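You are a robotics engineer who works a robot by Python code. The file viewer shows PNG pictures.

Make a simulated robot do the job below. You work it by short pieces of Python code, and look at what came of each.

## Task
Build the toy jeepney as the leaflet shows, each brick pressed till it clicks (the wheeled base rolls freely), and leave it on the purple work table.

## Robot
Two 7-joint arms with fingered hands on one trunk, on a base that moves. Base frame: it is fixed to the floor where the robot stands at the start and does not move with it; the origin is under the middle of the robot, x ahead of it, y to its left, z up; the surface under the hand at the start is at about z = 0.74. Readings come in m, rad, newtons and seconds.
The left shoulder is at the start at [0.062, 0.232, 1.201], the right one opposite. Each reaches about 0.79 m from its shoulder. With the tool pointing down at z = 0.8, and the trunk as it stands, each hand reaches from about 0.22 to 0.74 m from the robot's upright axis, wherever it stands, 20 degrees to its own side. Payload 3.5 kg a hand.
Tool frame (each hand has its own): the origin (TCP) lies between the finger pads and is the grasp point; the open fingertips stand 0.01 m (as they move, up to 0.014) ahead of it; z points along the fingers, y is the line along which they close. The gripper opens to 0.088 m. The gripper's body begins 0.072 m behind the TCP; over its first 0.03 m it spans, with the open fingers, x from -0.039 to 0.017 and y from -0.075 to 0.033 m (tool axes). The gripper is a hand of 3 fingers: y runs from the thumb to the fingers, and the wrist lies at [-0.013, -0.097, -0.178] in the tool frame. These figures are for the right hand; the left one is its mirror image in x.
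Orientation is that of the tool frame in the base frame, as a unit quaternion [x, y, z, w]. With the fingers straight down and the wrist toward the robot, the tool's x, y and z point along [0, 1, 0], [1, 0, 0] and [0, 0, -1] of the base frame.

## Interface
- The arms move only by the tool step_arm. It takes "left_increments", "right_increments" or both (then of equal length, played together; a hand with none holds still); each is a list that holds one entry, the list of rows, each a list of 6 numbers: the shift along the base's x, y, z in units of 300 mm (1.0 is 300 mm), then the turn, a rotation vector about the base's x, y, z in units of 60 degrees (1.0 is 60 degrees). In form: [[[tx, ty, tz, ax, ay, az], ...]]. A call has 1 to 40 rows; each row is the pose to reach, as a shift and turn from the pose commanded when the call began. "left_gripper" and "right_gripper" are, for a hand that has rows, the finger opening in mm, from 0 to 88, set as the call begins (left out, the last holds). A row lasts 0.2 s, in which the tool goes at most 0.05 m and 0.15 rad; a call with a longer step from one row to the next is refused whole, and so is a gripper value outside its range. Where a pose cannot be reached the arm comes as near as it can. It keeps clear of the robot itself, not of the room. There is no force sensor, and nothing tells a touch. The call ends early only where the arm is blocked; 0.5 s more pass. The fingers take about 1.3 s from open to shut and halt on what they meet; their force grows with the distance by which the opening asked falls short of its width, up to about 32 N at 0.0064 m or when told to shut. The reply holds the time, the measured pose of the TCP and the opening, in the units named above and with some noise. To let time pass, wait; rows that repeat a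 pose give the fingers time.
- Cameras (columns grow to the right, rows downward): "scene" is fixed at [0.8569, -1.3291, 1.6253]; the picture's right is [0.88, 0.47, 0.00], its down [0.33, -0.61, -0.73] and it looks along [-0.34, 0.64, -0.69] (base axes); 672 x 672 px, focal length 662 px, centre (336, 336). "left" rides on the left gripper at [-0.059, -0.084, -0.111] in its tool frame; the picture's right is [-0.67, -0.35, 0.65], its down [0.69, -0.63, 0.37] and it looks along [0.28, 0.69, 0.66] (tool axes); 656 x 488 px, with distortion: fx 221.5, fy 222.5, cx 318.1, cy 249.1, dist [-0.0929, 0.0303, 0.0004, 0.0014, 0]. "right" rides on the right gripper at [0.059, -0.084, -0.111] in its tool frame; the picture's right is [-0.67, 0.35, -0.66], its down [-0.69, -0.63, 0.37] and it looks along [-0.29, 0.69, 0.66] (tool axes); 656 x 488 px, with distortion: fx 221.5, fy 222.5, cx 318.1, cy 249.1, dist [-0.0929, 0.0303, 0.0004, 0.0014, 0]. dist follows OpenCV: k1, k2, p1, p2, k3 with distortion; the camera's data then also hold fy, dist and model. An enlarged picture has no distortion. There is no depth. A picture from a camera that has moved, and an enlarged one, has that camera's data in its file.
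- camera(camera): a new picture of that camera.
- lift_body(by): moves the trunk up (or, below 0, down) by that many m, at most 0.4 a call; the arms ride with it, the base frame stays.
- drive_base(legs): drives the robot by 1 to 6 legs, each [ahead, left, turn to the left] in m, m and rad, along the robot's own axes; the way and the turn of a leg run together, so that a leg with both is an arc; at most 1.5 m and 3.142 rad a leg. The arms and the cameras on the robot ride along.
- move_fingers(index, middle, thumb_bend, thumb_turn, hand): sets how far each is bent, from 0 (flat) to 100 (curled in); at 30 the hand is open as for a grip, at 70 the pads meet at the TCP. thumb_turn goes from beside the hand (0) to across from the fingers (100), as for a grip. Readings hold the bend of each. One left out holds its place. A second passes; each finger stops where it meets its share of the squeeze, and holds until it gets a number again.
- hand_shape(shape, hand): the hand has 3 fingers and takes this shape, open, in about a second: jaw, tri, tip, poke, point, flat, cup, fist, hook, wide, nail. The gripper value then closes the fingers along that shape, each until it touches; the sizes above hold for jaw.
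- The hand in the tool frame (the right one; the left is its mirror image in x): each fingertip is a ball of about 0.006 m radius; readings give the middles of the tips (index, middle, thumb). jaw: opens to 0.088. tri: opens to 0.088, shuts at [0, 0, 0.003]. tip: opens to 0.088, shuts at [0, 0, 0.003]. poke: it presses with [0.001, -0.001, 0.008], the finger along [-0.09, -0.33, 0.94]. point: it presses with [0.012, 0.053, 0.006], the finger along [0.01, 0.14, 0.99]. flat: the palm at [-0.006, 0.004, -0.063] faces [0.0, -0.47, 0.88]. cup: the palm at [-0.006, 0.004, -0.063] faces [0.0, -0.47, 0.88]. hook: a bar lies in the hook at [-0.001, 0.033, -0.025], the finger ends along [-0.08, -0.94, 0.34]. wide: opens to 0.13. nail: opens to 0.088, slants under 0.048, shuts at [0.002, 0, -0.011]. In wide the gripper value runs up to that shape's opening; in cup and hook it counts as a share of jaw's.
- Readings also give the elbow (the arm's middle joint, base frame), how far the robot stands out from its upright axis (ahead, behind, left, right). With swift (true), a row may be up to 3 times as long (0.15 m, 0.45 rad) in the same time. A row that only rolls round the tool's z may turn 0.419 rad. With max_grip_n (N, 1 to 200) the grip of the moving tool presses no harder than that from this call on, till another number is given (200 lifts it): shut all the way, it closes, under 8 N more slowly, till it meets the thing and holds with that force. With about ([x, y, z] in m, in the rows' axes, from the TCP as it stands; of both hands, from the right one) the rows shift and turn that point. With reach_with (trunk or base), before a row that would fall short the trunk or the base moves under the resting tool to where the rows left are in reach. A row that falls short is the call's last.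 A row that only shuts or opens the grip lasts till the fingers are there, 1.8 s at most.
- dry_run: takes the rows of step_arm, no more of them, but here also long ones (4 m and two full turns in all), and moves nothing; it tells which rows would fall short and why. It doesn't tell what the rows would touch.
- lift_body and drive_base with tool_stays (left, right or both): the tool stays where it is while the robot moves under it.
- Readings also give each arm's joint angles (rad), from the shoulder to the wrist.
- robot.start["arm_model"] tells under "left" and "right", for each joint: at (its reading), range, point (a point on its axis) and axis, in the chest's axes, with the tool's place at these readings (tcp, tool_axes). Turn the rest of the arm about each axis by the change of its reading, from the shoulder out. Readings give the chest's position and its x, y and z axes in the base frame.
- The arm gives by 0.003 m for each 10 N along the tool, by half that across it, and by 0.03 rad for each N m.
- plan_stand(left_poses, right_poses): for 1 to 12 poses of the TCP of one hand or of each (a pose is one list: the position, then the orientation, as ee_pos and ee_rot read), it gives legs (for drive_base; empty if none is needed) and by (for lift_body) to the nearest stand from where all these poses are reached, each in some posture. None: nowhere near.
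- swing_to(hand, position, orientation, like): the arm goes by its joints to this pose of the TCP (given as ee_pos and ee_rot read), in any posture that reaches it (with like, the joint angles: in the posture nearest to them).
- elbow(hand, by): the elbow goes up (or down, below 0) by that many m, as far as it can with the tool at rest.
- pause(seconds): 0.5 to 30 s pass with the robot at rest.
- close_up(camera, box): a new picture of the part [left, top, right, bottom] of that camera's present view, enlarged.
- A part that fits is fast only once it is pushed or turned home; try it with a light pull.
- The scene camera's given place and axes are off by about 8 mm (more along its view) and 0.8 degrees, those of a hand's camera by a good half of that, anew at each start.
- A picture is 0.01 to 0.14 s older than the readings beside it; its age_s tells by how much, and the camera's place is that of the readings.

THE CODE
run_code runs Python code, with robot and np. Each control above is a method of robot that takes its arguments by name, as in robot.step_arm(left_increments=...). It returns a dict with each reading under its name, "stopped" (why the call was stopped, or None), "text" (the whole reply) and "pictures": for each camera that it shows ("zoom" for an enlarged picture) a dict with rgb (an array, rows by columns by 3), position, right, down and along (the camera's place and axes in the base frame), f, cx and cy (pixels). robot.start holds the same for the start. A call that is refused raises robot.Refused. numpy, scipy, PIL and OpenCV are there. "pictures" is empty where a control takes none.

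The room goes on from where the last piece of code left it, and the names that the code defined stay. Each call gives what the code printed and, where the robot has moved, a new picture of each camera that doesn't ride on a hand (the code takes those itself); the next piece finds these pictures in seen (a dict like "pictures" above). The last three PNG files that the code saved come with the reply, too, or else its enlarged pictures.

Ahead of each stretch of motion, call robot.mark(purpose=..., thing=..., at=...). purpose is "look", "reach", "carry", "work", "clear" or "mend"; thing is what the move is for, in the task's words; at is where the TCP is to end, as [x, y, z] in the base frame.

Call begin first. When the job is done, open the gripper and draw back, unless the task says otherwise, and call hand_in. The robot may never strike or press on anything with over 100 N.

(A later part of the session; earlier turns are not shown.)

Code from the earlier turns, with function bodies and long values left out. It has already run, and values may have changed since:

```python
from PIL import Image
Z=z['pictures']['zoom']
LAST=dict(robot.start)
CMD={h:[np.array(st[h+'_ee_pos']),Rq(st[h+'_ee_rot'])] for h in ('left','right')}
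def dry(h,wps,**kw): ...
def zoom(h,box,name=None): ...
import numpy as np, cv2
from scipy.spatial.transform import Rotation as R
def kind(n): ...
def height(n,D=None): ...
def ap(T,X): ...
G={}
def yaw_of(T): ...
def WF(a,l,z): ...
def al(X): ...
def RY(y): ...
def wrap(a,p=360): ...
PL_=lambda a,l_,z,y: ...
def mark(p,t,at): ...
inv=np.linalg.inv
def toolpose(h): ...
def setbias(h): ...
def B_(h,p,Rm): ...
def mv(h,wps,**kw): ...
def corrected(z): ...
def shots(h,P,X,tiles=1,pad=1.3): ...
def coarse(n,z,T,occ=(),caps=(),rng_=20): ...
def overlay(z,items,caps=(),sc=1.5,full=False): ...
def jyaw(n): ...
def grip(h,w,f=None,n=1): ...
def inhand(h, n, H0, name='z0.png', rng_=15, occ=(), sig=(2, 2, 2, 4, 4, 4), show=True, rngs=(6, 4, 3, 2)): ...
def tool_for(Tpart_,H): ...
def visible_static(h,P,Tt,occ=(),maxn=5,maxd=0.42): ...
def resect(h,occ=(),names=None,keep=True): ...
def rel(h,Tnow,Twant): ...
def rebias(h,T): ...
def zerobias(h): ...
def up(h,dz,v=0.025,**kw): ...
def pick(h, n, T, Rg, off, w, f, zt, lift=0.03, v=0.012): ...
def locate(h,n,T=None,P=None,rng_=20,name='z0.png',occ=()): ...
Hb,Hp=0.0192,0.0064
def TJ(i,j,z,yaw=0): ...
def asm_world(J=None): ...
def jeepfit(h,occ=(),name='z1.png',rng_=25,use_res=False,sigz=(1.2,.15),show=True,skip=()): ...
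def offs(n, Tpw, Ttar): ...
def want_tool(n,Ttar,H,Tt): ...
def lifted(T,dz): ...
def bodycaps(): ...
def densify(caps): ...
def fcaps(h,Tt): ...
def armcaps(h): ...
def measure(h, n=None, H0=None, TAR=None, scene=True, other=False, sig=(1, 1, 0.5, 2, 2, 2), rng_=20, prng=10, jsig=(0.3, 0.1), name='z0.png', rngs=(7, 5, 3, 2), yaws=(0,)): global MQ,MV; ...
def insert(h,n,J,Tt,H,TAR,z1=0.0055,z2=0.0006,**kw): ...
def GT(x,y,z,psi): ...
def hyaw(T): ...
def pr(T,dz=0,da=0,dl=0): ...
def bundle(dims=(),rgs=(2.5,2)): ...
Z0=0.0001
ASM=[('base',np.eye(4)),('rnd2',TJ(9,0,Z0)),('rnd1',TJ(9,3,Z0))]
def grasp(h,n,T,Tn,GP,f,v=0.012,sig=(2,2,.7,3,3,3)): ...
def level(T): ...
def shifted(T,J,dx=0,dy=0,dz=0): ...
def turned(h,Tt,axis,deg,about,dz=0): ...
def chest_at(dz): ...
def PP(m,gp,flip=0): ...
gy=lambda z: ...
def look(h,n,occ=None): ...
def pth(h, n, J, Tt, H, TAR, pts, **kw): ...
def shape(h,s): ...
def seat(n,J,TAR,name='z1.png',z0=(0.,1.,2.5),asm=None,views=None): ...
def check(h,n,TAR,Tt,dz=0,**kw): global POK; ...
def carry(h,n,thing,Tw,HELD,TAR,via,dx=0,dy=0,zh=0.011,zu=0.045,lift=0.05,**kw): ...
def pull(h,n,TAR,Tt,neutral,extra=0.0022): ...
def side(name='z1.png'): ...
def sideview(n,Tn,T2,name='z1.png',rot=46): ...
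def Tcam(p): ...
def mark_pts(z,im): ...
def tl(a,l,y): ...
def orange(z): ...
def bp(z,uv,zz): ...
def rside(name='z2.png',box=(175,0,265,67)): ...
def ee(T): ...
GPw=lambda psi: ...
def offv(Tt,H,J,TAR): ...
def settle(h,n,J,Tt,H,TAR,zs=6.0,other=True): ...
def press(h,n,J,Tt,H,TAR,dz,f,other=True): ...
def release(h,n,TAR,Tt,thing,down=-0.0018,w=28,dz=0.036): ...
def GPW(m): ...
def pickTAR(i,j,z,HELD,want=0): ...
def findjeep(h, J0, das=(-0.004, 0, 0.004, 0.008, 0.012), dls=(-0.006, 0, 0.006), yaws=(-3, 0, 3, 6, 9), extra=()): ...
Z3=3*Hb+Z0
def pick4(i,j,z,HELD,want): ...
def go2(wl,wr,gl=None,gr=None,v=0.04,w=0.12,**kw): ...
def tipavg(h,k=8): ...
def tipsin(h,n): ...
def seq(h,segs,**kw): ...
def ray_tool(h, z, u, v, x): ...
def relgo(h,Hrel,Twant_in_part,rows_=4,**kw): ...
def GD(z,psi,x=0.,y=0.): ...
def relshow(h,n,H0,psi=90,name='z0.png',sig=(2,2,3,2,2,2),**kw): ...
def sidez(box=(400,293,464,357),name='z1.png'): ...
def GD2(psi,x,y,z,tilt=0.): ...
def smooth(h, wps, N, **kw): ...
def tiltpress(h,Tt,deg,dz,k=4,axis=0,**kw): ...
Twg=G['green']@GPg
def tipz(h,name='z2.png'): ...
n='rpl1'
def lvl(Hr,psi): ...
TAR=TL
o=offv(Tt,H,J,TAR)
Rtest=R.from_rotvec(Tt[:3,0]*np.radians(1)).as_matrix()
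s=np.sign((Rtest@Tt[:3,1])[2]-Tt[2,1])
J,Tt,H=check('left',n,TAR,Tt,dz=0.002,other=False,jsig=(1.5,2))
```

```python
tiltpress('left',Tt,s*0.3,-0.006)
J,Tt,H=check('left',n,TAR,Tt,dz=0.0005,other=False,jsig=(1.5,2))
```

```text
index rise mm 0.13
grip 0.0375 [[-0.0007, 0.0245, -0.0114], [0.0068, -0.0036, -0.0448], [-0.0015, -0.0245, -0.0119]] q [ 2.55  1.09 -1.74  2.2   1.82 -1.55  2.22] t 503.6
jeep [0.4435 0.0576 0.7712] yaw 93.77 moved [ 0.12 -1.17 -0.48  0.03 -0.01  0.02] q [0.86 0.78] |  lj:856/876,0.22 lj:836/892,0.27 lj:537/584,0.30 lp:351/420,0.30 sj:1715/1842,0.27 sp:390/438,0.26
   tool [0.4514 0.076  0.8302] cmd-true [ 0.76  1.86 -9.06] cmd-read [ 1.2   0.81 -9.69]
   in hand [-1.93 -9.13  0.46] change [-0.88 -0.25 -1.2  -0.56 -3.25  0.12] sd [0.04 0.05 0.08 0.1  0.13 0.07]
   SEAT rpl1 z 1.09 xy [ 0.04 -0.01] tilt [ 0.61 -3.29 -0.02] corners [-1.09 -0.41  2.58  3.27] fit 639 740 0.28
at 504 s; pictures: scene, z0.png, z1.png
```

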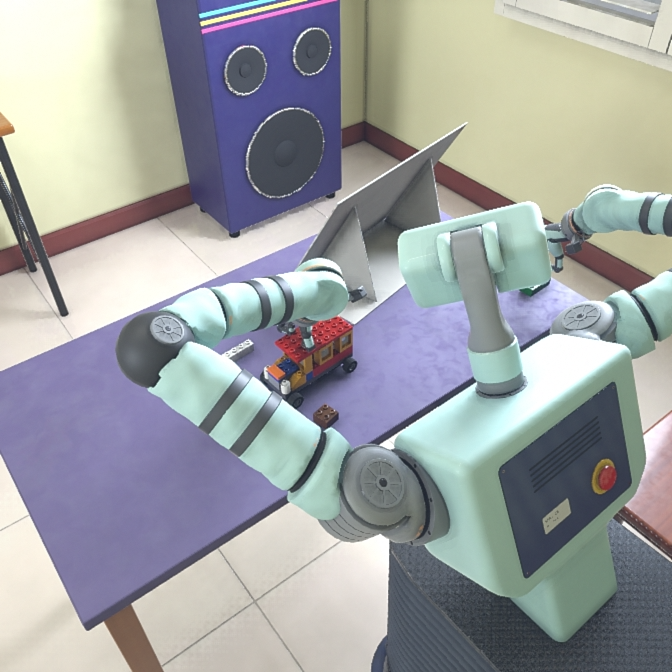

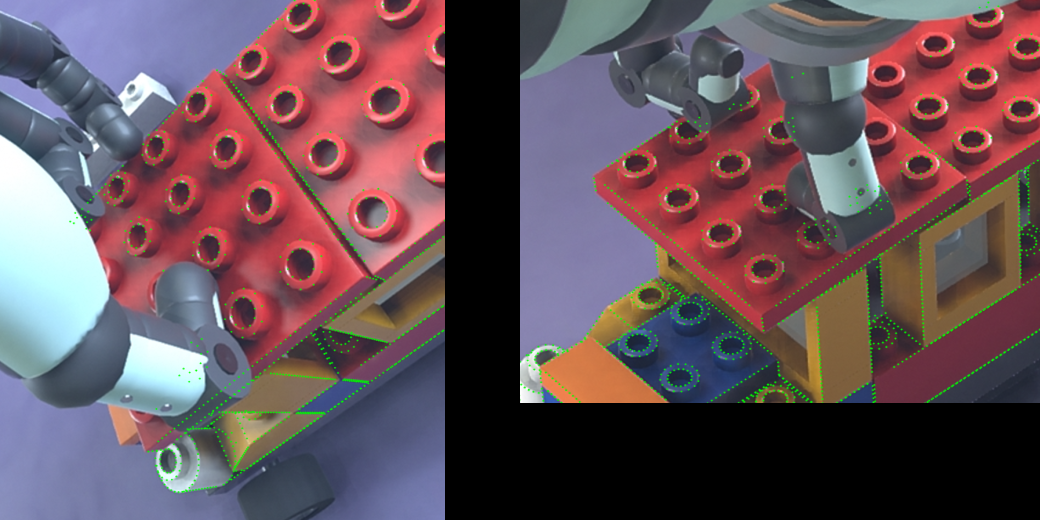

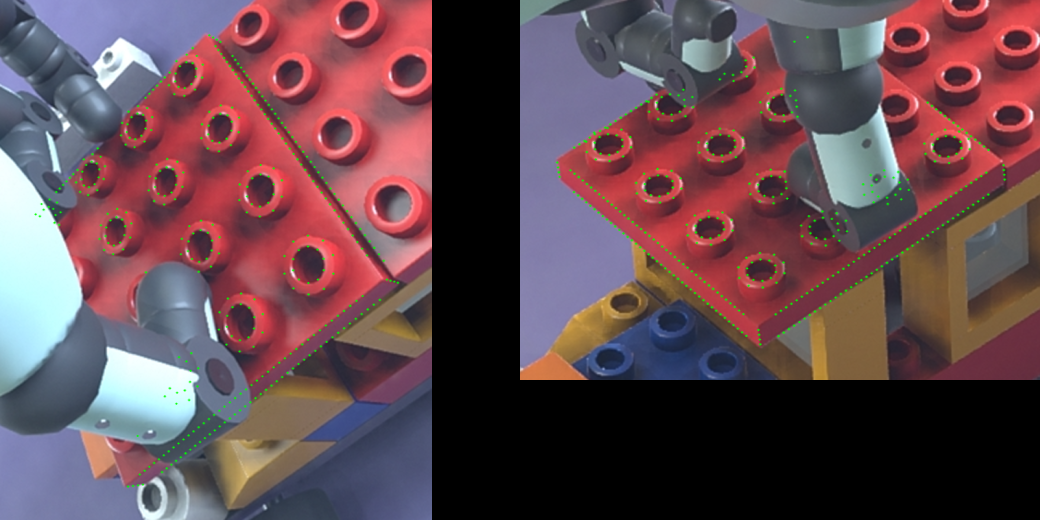

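```python
up('left',0.0100,v=0.004,ease=False)
grip('left',41,30)
p0,R0c=CMD['left']
seq('left',[((p0+[0,0,0.005],R0c),2),((p0+[0,0,0.012],R0c),1)])
J,Tt,H=check('left',n,TAR,Tt,dz=0.001,other=False,jsig=(1.5,2)); print(LAST['left_fingertips'])
```

```text
left at [ 0.3792 -0.6288  0.8317] err mm [-0.2  1.1  0.6] deg [-0.3  -0.23 -0.04] grip 0.0367
grip 0.041 tips [[-0.0003, 0.0262, -0.0104], [0.0068, -0.0036, -0.0448], [0.0001, -0.0263, -0.012]] bend [60.0, 98.0, 39.0, 100.0] t 505.4
grip 0.0405 [[0.0002, 0.0258, -0.0107], [0.0069, -0.0037, -0.0398], [-0.0011, -0.0268, -0.0112]] q [ 2.58  1.1  -1.73  2.21  1.86 -1.57  2.22] t 506.6
jeep [0.4432 0.0597 0.7712] yaw 93.78 moved [-0.24  2.11 -0.48  0.03 -0.    0.  ] q [0.88 0.84] |  lj:852/868,0.21 lj:860/897,0.22 lj:578/615,0.32 lp:424/475,0.30 sj:1739/1864,0.27 sp:465/505,0.23
   tool [0.4518 0.0769 0.8418] cmd-true [0.35 0.97 1.34] cmd-read [-1.19 -0.22  0.41]
   in hand [-0.43 -9.48 11.91] change [ 3.15 -1.28  0.52 -0.45 -3.17  0.08] sd [0.04 0.05 0.08 0.09 0.12 0.07]
   SEAT rpl1 z 1.12 xy [ 0.04 -0.  ] tilt [ 0.51 -3.19 -0.02] corners [-0.94 -0.37  2.62  3.19] fit 775 886 0.26
[[0.0002, 0.0258, -0.0107], [0.0069, -0.0037, -0.0398], [-0.0011, -0.0268, -0.0112]]
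at 507 s; pictures: scene, z0.png, z1.png
```

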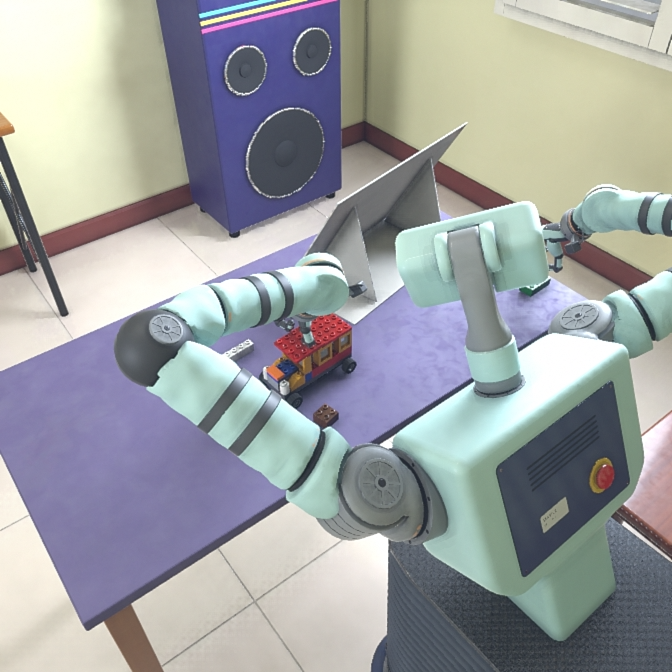

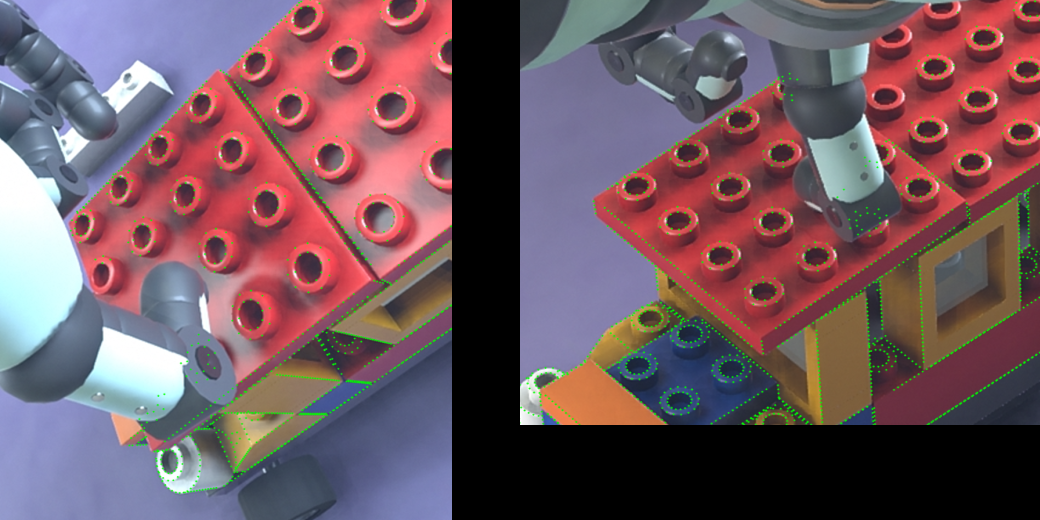

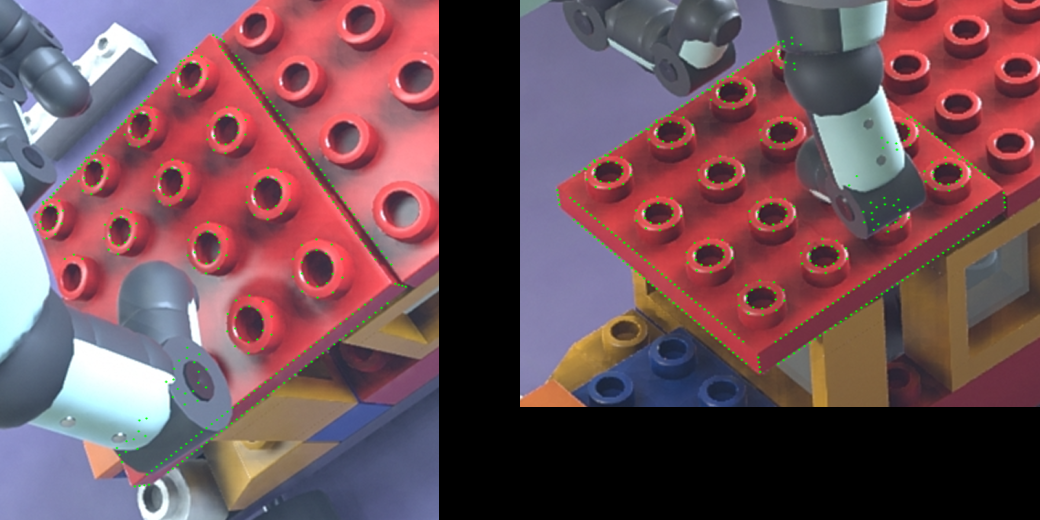

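```python
Tq=J@TAR
mark('work','red 4x4 plate',(Tq@GD2(90,15.2,-0.6,3,1.0))[:3,3])
seq('left',[(rel('left',Tt,Tq@GD2(90,15.2,-0.6,13.0,1.2)),4)],left_gripper=21.)
J,Tt,H=check('left',n,TAR,Tt,dz=0.001,other=False,jsig=(1.5,2))
F=inv(J@TAR)@Tt; print('tool',(F[:3,3]*1e3).round(1),'tips',(ap(F,np.array(LAST['left_fingertips']))*1e3).round(1))
```

```text
grip 0.0214 [[-0.0023, 0.0147, -0.0111], [0.0069, -0.0037, -0.0398], [-0.0009, -0.0177, -0.0118]] q [ 2.62  1.04 -1.74  2.22  1.86 -1.6   2.31] t 507.8
jeep [0.4433 0.0598 0.7712] yaw 93.77 moved [ 0.06  0.05 -0.48  0.01  0.01 -0.01] q [0.87 0.7 ] |  lj:867/891,0.22 lj:952/1012,0.27 lj:636/685,0.38 lp:239/309,0.31 sj:1317/1397,0.26 sp:460/507,0.24
   tool [0.4428 0.0623 0.8422] cmd-true [ 0.11 -0.87  1.08] cmd-read [-0.3  -0.71 -0.74]
   in hand [13.33  0.24 12.19] change [ 1.9  -0.24  0.19 -0.55 -3.14 -0.07] sd [0.05 0.06 0.09 0.1  0.13 0.07]
   SEAT rpl1 z 1.09 xy [0.07 0.04] tilt [ 0.55 -3.11  0.02] corners [-0.96 -0.35  2.52  3.13] fit 610 699 0.28
tool [13.5 -0.3 13.3] tips [[ 15.7  14.2  24.6]
 [  6.4  -4.7  53. ]
 [ 14.4 -18.2  24.8]]
at 508 s; pictures: scene, z0.png, z1.png
```

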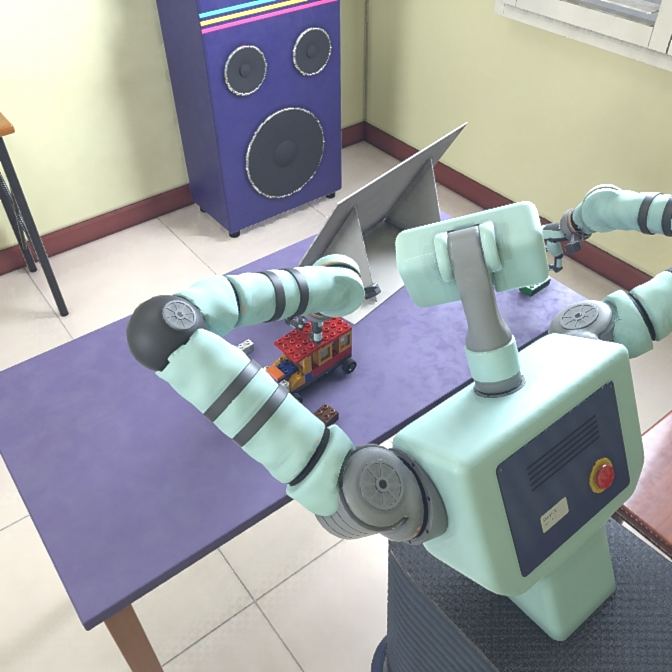

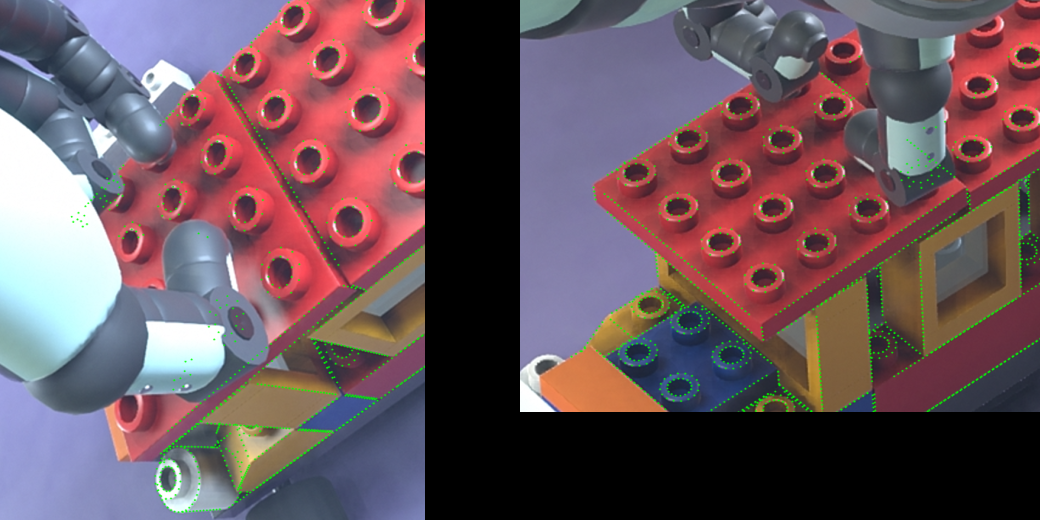

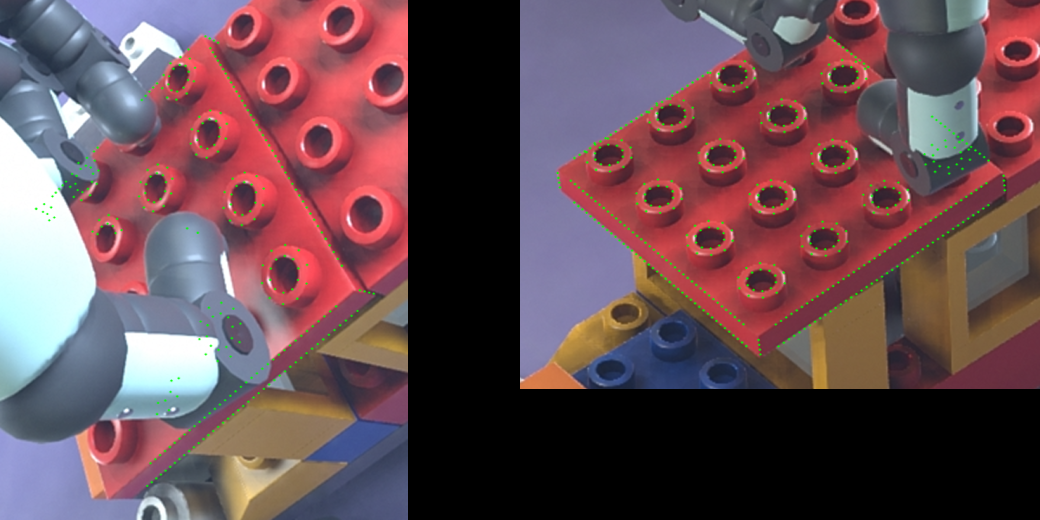

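```python
Tq=J@TAR
seq('left',[(rel('left',Tt,Tq@GD2(90,14.5,0.7,10.5,1.2)),1),(rel('left',Tt,Tq@GD2(90,14.5,0.7,5.5,1.2)),2),(rel('left',Tt,Tq@GD2(90,14.5,0.7,-4.5,1.2)),5)])
J,Tt,H=check('left',n,TAR,Tt,dz=0.0,other=False,jsig=(1.5,2))
F=inv(J@TAR)@Tt; print('tool',(F[:3,3]*1e3).round(1),'tips',(ap(F,np.array(LAST['left_fingertips']))*1e3).round(1))
```

```text
grip 0.0222 [[-0.0022, 0.0177, -0.0102], [0.0069, -0.0037, -0.0398], [-0.0016, -0.0162, -0.0119]] q [ 2.6   1.02 -1.76  2.22  1.82 -1.6   2.33] t 509.9
jeep [0.4433 0.0584 0.7713] yaw 93.8 moved [ 0.04 -1.33 -0.4   0.07  0.02  0.03] q [0.88 0.63] |  lj:881/913,0.23 lj:922/973,0.26 lj:559/601,0.32 lp:189/251,0.28 sj:1231/1338,0.28 sp:398/447,0.26
   tool [0.4429 0.0597 0.8313] cmd-true [ 1.15  0.7  -5.84] cmd-read [ 1.69  0.01 -7.1 ]
   in hand [14.63  0.35  1.78] change [-0.64 -0.53 -1.   -0.87  0.11  0.09] sd [0.04 0.06 0.09 0.1  0.14 0.07]
   SEAT rpl1 z 0.54 xy [-0.03 -0.03] tilt [ 0.93 -0.04 -0.1 ] corners [0.   1.04 0.05 1.09] fit 495 587 0.27
tool [14.6 -0.4  2.3] tips [[ 16.7  17.1  12.9]
 [  7.7  -5.   42. ]
 [ 16.3 -16.8  13.9]]
at 510 s; pictures: scene, z0.png, z1.png
```

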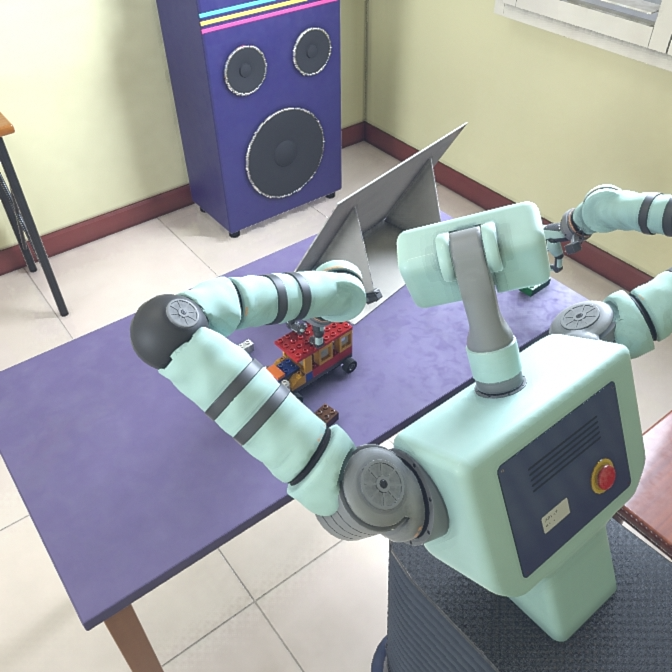

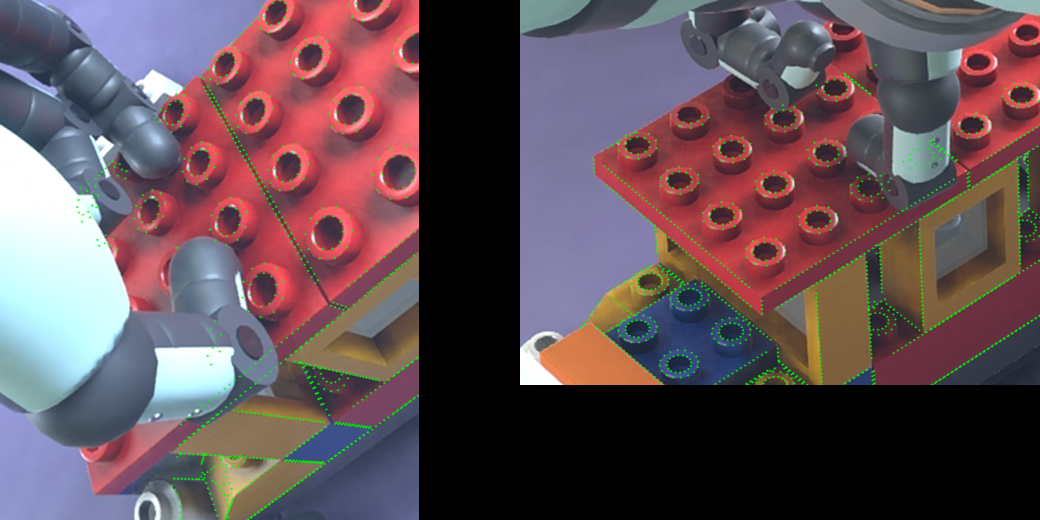

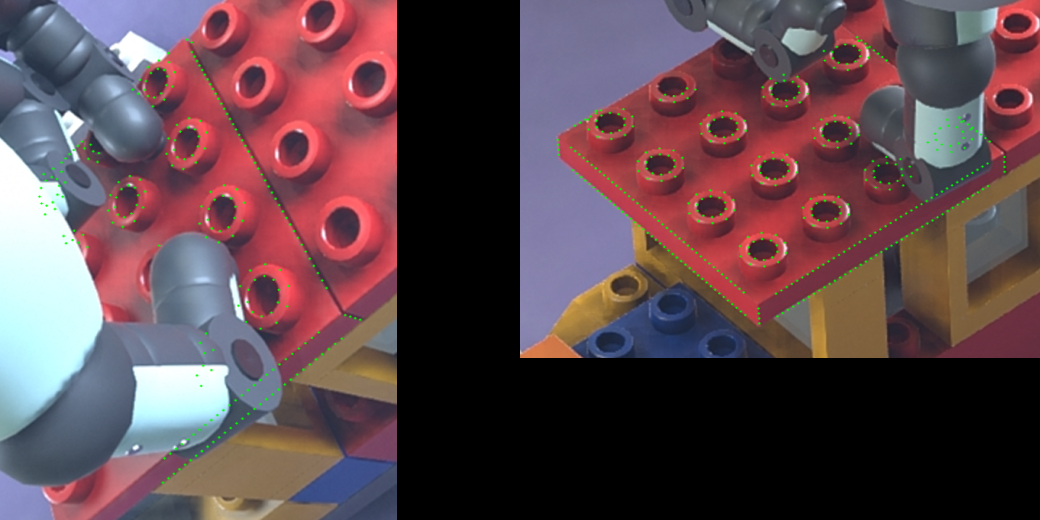

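```python
Rtest=R.from_rotvec(Tt[:3,0]*np.radians(1)).as_matrix(); s=np.sign((Rtest@Tt[:3,1])[2]-Tt[2,1])
tiltpress('left',Tt,-s*3.0,-0.0035)
J,Tt,H=check('left',n,TAR,Tt,dz=0.0,other=False,jsig=(1.5,2))
F=inv(J@TAR)@Tt; print('tool',(F[:3,3]*1e3).round(1),'tips',(ap(F,np.array(LAST['left_fingertips']))*1e3).round(1))
```

```text
index rise mm -1.31
grip 0.0214 [[-0.0014, 0.0148, -0.0109], [0.0069, -0.0037, -0.0398], [-0.002, -0.0167, -0.0106]] q [ 2.58  1.02 -1.75  2.2   1.85 -1.58  2.28] t 511.3
jeep [0.4433 0.0586 0.7714] yaw 93.77 moved [-0.05  0.11 -0.35  0.06  0.03 -0.03] q [0.89 0.58] |  lj:859/880,0.23 lj:904/946,0.25 lj:566/611,0.32 lp:186/257,0.39 sj:1351/1444,0.29 sp:458/503,0.27
   tool [0.4436 0.0601 0.8308] cmd-true [ 0.42  0.3  -8.83] cmd-read [ -1.15  -0.23 -10.3 ]
   in hand [14.46 -0.42  1.72] change [ 1.52 -0.7  -0.87  0.12  0.16  0.15] sd [0.05 0.06 0.09 0.1  0.14 0.07]
   SEAT rpl1 z 0.02 xy [-0.05 -0.04] tilt [-0.04 -0.01 -0.09] corners [ 0.03 -0.01  0.04  0.  ] fit 531 648 0.32
tool [14.4  0.4  1.8] tips [[ 15.7  15.4  12.4]
 [  7.5  -2.6  41.6]
 [ 16.4 -16.1  12.7]]
at 511 s; pictures: scene, z0.png, z1.png
```

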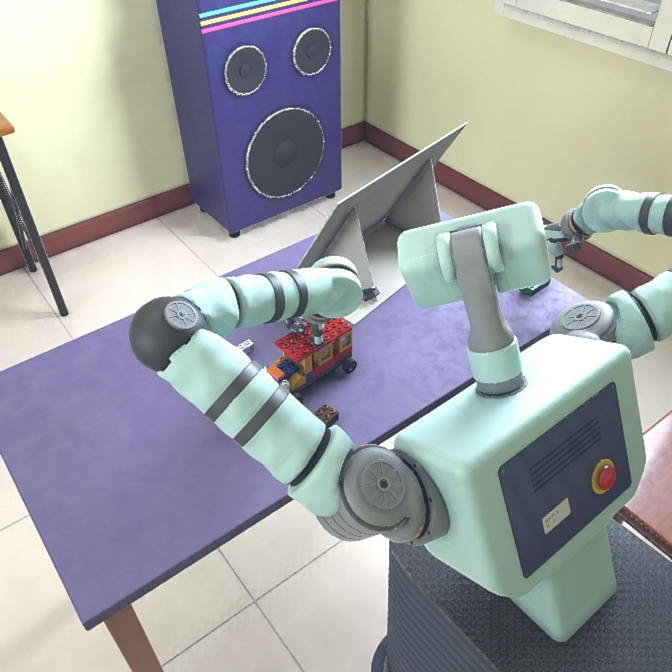

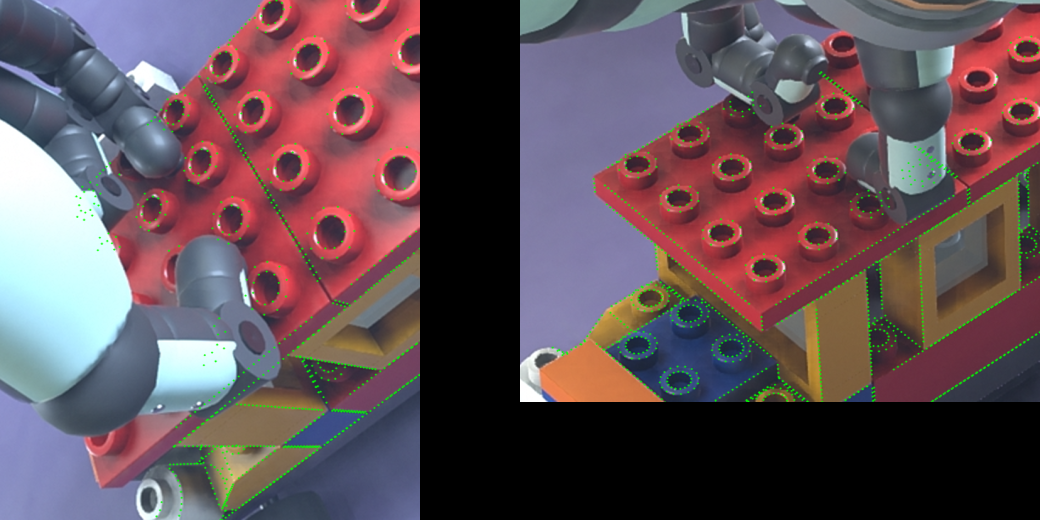

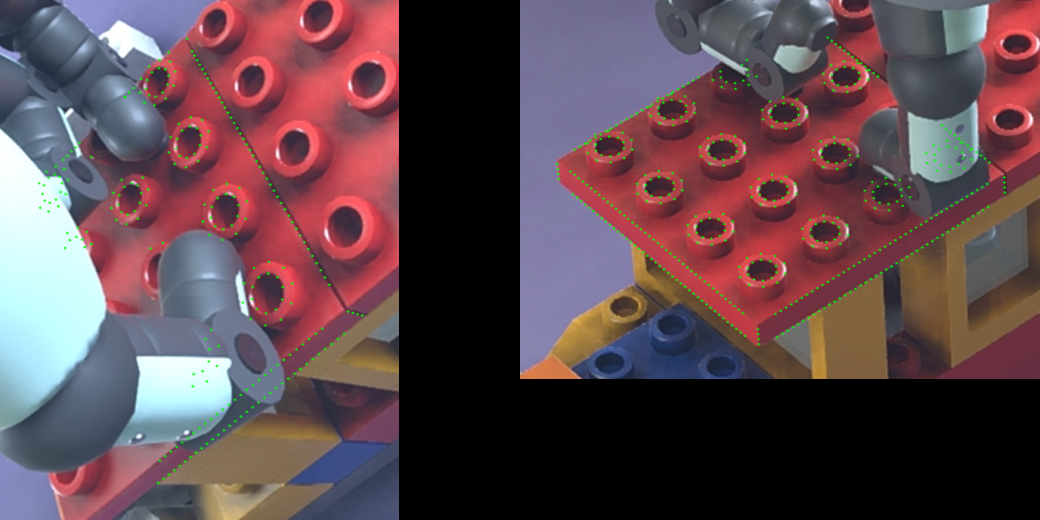

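```python
mark('clear','red 4x4 plate',Tt[:3,3]+[0,0,0.03])
p0,R0c=CMD['left']
seq('left',[((p0+[0,0,0.011],R0c),3),((p0+[0,0,0.018],R0c),2),((p0+[0,0,0.040],R0c),2)])
J,Tt,H=check('left',n,TAR,Tt,dz=0.0,other=False,jsig=(1.5,2))
ASM.append((n,TAR))
```

```text
grip 0.0231 [[-0.0021, 0.0172, -0.0097], [0.0069, -0.0037, -0.0398], [-0.0008, -0.0165, -0.0126]] q [ 2.65  1.05 -1.72  2.16  1.97 -1.61  2.22] t 513.2
jeep [0.4444 0.0601 0.7711] yaw 94.71 moved [ 1.07  1.54 -0.62  0.09  0.01  0.94] q [0.91 0.83] |  lj:889/898,0.20 lj:933/971,0.22 lj:607/648,0.31 lp:377/418,0.28 sj:1431/1527,0.32 sp:576/584,0.23
   tool [0.4427 0.0606 0.8617] cmd-true [ 1.28 -0.2   0.29] cmd-read [ 1.4  -0.33 -0.6 ]
   in hand [15.34  2.42 32.86] change [ 1.84  0.99 -0.25  0.07  0.09 -0.81] sd [0.04 0.05 0.08 0.09 0.11 0.07]
   SEAT rpl1 z -0.01 xy [-0.07  0.03] tilt [-0.03 -0.05 -0.08] corners [-0.01 -0.05  0.04  0.  ] fit 841 952 0.25
at 513 s; pictures: scene, z0.png, z1.png
```

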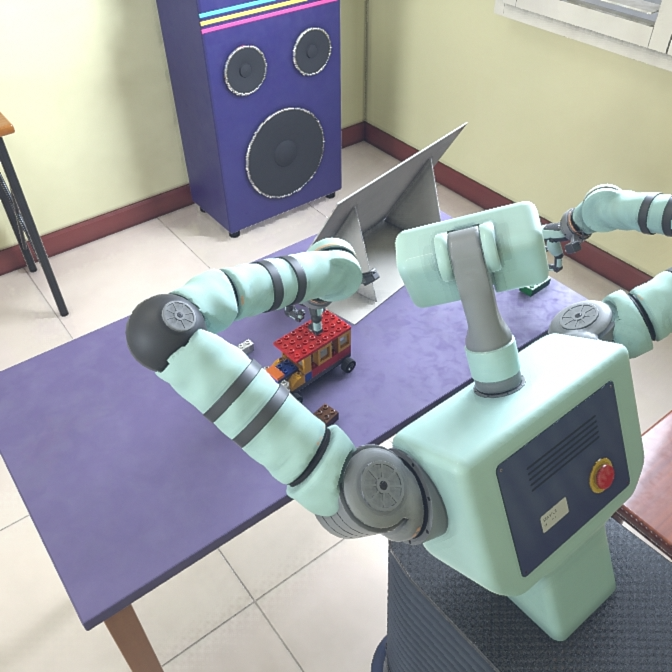

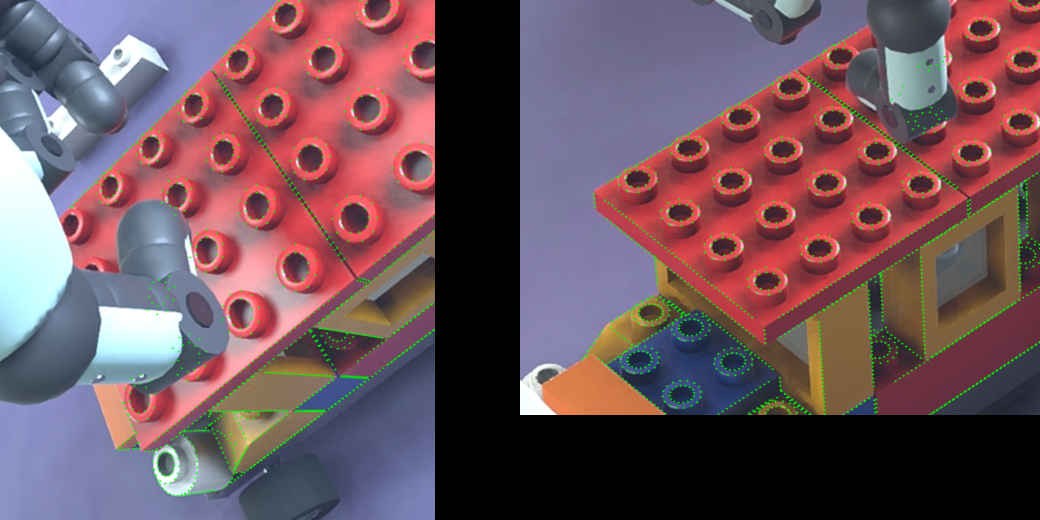

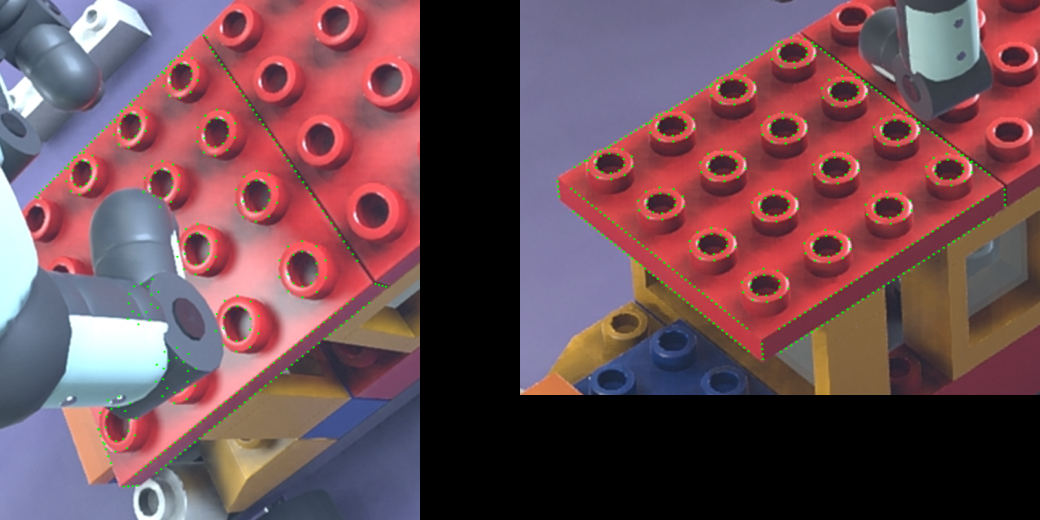

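```python
Z4=3*Hb+Hp+Z0; Z5=4*Hb+Hp+Z0
print(Z0,Z3,Z4,Z5)
GPw=GT(0,0,0.0175,90); Tww=G['white']@GPw; print('white pick yaw',hyaw(Tww))
TW=pickTAR(6,1.5,Z4,inv(GPw),-86); 
TW=min([TJ(6,1.5,Z4,y) for y in (90,270)],key=lambda T_:abs(wrap(hyaw(G['base']@T_@GPw)+86)))
Tpw=G['base']@TW@GPw; print('white place',al(Tpw[:3,3]),hyaw(Tpw))
print(dry('left',[(WF(0.52,0.12,0.865),RY(4)),pr(Tww,0.05),pr(Tww),pr(Tww,0.09),(WF(0.50,0.125,0.885),RY(-50)),pr(Tpw,0.03),pr(Tpw)]))
for m,T in ASM: print(m,kind(m),(T[:3,3]*1e3).round(1),round(np.degrees(yaw_of(T))))
print(kind('white'),height('white'),height('green'),height('brown'))
```

```text
0.0001 0.0577 0.0641 0.0833
white pick yaw 4.558995792083408
white place [0.44239355 0.08401405 0.8533    ] -85.28546144183244
every row is in reach
base (10, 4, 'deck') [0. 0. 0.] 0
rnd2 (1, 1, 'rnd') [ 72.  -24.    0.1] 0
rnd1 (1, 1, 'rnd') [72.  24.   0.1] 0
slope1 (2, 1, 'slope') [ 48.  -24.    0.1] 0
slope2 (2, 1, 'slope') [48.  24.   0.1] 0
gray (3, 2, 'b') [56.   0.   0.1] 180
blue (4, 1, 'b') [24.   0.   0.1] -90
red1 (6, 1, 'b') [-32.  -24.    0.1] 0
red2 (6, 1, 'b') [-32.   24.    0.1] 0
bplate (3, 2, 'p') [56.   0.  19.3] 180
tile (2, 1, 'tile') [72.   0.  25.7] -90
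shield (4, 1, 'win') [24.   0.  19.3] 90
win4 (2, 1, 'win') [-64.  -24.   19.3] 0
win3 (2, 1, 'win') [-16.  -24.   19.3] 180
win2 (2, 1, 'win') [-64.   24.   19.3] 180
win1 (2, 1, 'win') [-16.   24.   19.3] 180
rpl2 (4, 4, 'p') [-48.    0.   57.7] 90
rpl1 (4, 4, 'p') [16.   0.  57.7] 180
(4, 1, 'b') 0.0191 0.0191 0.0191
at 513 s; pictures: scene
```

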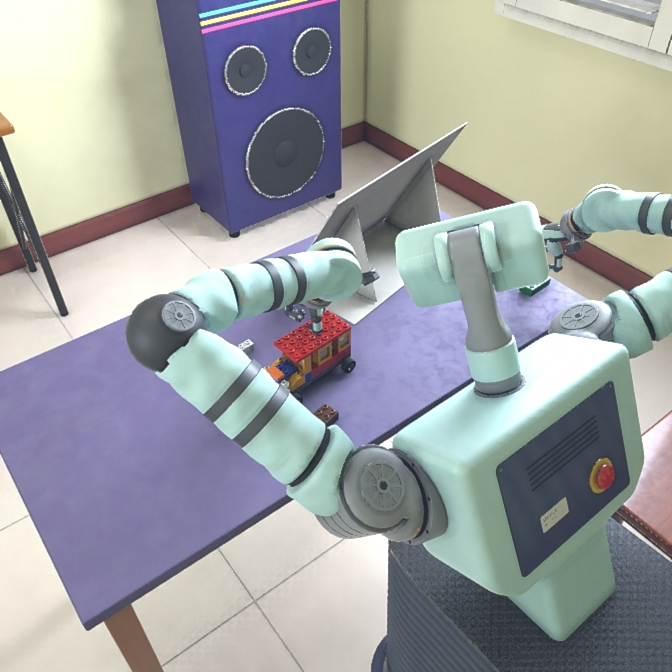

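```python
mark('reach','white 1x4 brick',Tww[:3,3])
shape('left','jaw'); shape('right','jaw')
wl=[B_('left',WF(0.52,0.12,0.868),RY(4)),B_('left',*pr(Tww,0.065,-0.004)),B_('left',*pr(Tww,0.022))]
go2(wl,[B_('right',*pr(Twg,0.022))],30,46,v=0.03,max_grip_n=30.)
Tl_,Tnl=look('left','white')
import shutil; shutil.copy('z0.png','z1.png')
z=zoom('scene',(200,260,380,440)); Image.fromarray(z['rgb']).save('z2.png')
Tr_,Tnr=look('right','green')
```

```text
jaw 0.0794 [[-0.005, 0.0488, 0.002], [0.0091, 0.0435, 0.0036], [-0.0007, -0.0477, 0.0022]] [31.0, 35.0, 36.0, 98.0]
jaw 0.0836 [[0.0057, 0.0498, 0.0015], [-0.0086, 0.0431, 0.0039], [0.0011, -0.0498, 0.002]] [31.0, 36.0, 32.0, 96.0]
left [0.5703 0.1335 0.7786] err [-0.9 -0.9 -1.4] [-0.12 -0.23 -0.38] grip 0.0302 [[-0.005, 0.0209, 0.0028], [0.0089, 0.0207, 0.0029], [0.0002, -0.0217, 0.0028]] q [ 2.3  1.1 -1.7  1.9  1.6 -1.4  1.9]
right [ 0.3562 -0.4698  0.7775] err [ 0.6  0.2 -0.5] [ 0.22 -0.12  0.21] grip 0.0452 [[0.0052, 0.0296, 0.0027], [-0.0095, 0.0286, 0.0027], [-0.0003, -0.0303, 0.0016]] q [ 1.6  2.5 -1.5  2.2  2.  -0.6  0.3]
white at [0.5696 0.1337 0.74  ] yaw -85.62 moved mm [-0.1  1.3] -0.17 fit [174.     0.23   0.95]
resect ['white'] res [0.21] sd [0.23 0.25 0.22 0.08 0.1  0.07]
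   true [0.5689 0.1322 0.7796] | cam-true [-0.3  1.2  0.2] | read-true [ 1.4  1.3 -1. ] | cmd-true [0.9 0.1 0.4] rot [ 0.07 -0.13  0.05]
white at [0.5698 0.1323 0.74  ] yaw -85.44 moved mm [ 0. -0.] -0.0 fit [180.     0.16   0.92]
green at [ 0.3547 -0.4725  0.74  ] yaw -88.13 moved mm [ 0.9 -2.1] -0.12 fit [370.     0.2    0.97]
resect ['green'] res [0.21] sd [0.24 0.22 0.21 0.08 0.09 0.07]
   true [ 0.3556 -0.4701  0.7768] | cam-true [ 0.9 -2.1  0. ] | read-true [0.6 0.3 0.7] | cmd-true [1.  0.7 1.2] rot [-0.02  0.02  0.1 ]
green at [ 0.3538 -0.4704  0.74  ] yaw -88.04 moved mm [ 0. -0.] -0.03 fit [372.     0.22   0.98]
at 517 s; pictures: scene, z1.png, z2.png, z0.png
```

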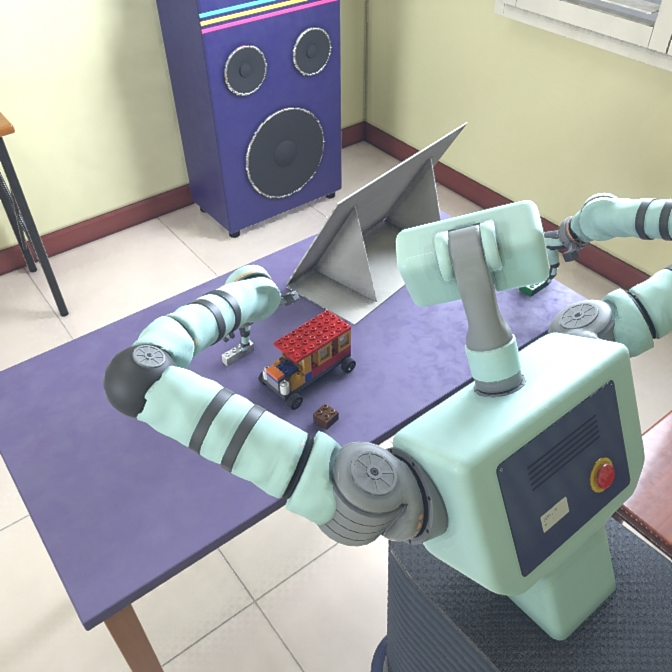

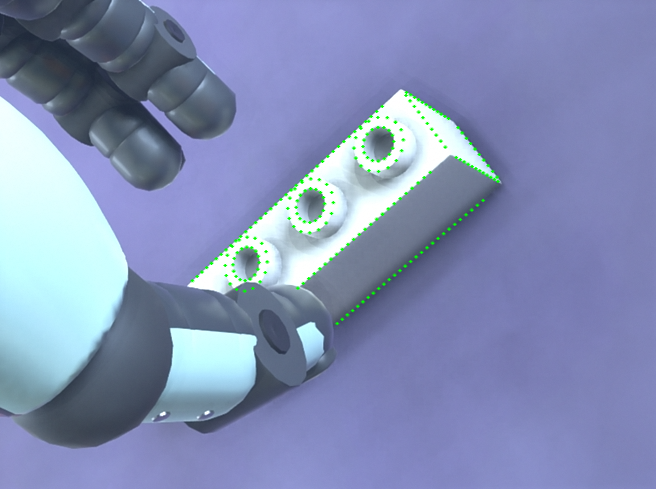

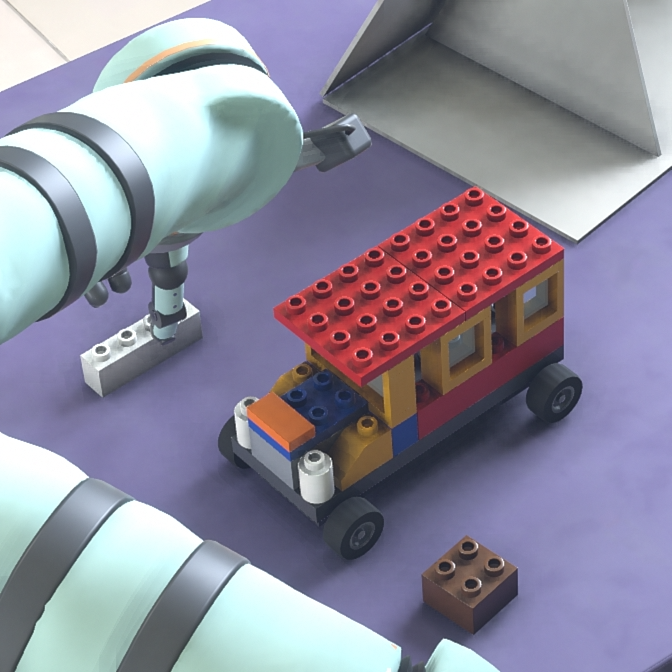

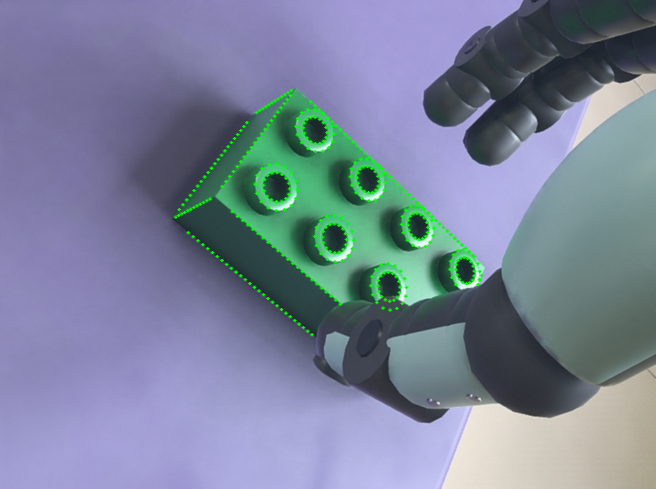

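```python
import os,glob
print(os.getcwd()); print(sorted([(os.path.basename(f),os.path.getsize(f)//1000) for f in glob.glob('*.png')]))
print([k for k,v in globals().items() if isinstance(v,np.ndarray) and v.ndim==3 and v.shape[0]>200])
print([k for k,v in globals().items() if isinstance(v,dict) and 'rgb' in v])
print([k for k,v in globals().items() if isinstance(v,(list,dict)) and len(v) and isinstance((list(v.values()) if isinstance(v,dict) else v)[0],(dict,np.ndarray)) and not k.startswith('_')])
```

```text
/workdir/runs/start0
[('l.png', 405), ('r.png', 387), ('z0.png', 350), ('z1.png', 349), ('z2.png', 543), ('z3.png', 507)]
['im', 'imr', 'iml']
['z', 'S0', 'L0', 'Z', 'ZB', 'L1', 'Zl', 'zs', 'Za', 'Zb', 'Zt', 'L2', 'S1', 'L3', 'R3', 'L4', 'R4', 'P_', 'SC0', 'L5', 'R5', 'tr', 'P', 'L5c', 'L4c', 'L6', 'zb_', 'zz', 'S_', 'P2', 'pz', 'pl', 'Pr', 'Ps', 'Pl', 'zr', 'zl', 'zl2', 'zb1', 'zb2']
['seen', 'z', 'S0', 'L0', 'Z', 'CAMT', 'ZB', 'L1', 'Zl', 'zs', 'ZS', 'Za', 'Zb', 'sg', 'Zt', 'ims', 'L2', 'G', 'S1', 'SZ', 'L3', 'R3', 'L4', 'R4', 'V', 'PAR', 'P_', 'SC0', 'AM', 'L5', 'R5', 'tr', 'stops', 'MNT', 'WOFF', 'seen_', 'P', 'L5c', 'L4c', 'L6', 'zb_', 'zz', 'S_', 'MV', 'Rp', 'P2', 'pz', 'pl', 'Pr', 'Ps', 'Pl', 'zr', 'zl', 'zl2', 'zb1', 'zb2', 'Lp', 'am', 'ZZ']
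at 517 s; pictures: none, as the robot has not moved
```

```python
items=[]
for k in ['Z','ZB','L1','Zl','zs','Za','Zb','Zt','L2','L3','R3','L4','R4','L0']:
    items.append((k,globals()[k]['rgb']))
for k in ['ZS','SZ']:
    v=globals()[k]
    it=v.items() if isinstance(v,dict) else enumerate(v)
    for i,x in list(it)[:8]:
        if isinstance(x,dict) and 'rgb' in x: items.append((k+str(i),x['rgb']))
th=[]
for k,im_ in items:
    t=cv2.resize(im_,(240,180)); cv2.putText(t,k,(4,18),0,0.6,(255,0,0),2); th.append(t)
while len(th)%6: th.append(np.zeros((180,240,3),np.uint8))
Image.fromarray(np.vstack([np.hstack(th[i:i+6]) for i in range(0,len(th),6)])).save('z0.png')
```

```text
at 517 s; pictures: z0.png
```

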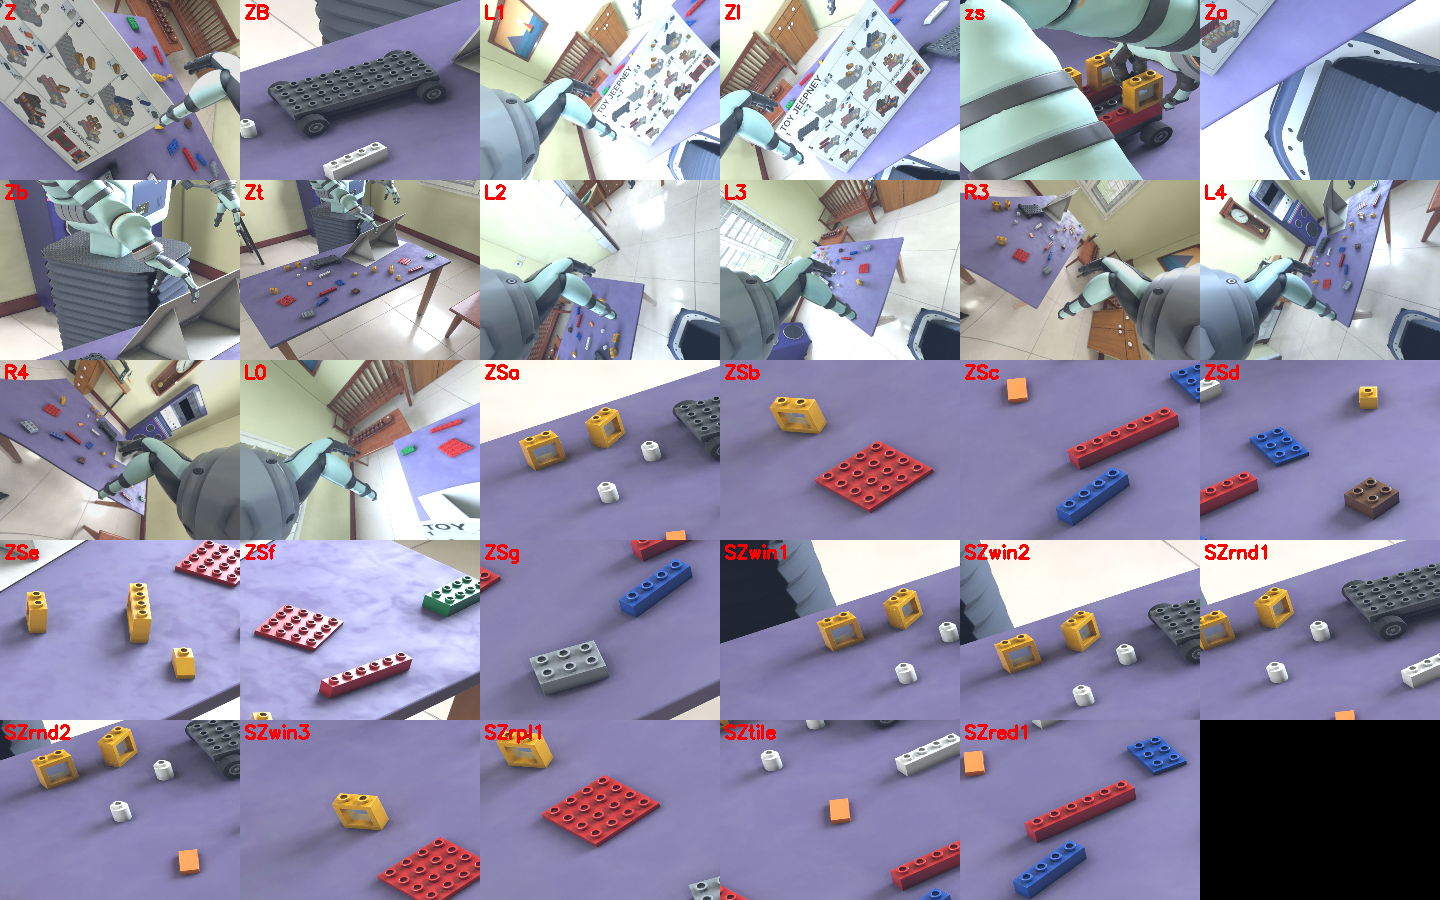

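```python
im_=Z['rgb']; print(im_.shape)
Image.fromarray(cv2.resize(im_[200:480,0:380],None,fx=3.2,fy=3.2,interpolation=cv2.INTER_CUBIC)).save('z0.png')
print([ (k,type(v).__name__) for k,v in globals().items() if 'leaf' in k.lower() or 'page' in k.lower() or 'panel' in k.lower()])
```

```text
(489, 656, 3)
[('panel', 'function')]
at 517 s; pictures: z0.png
```

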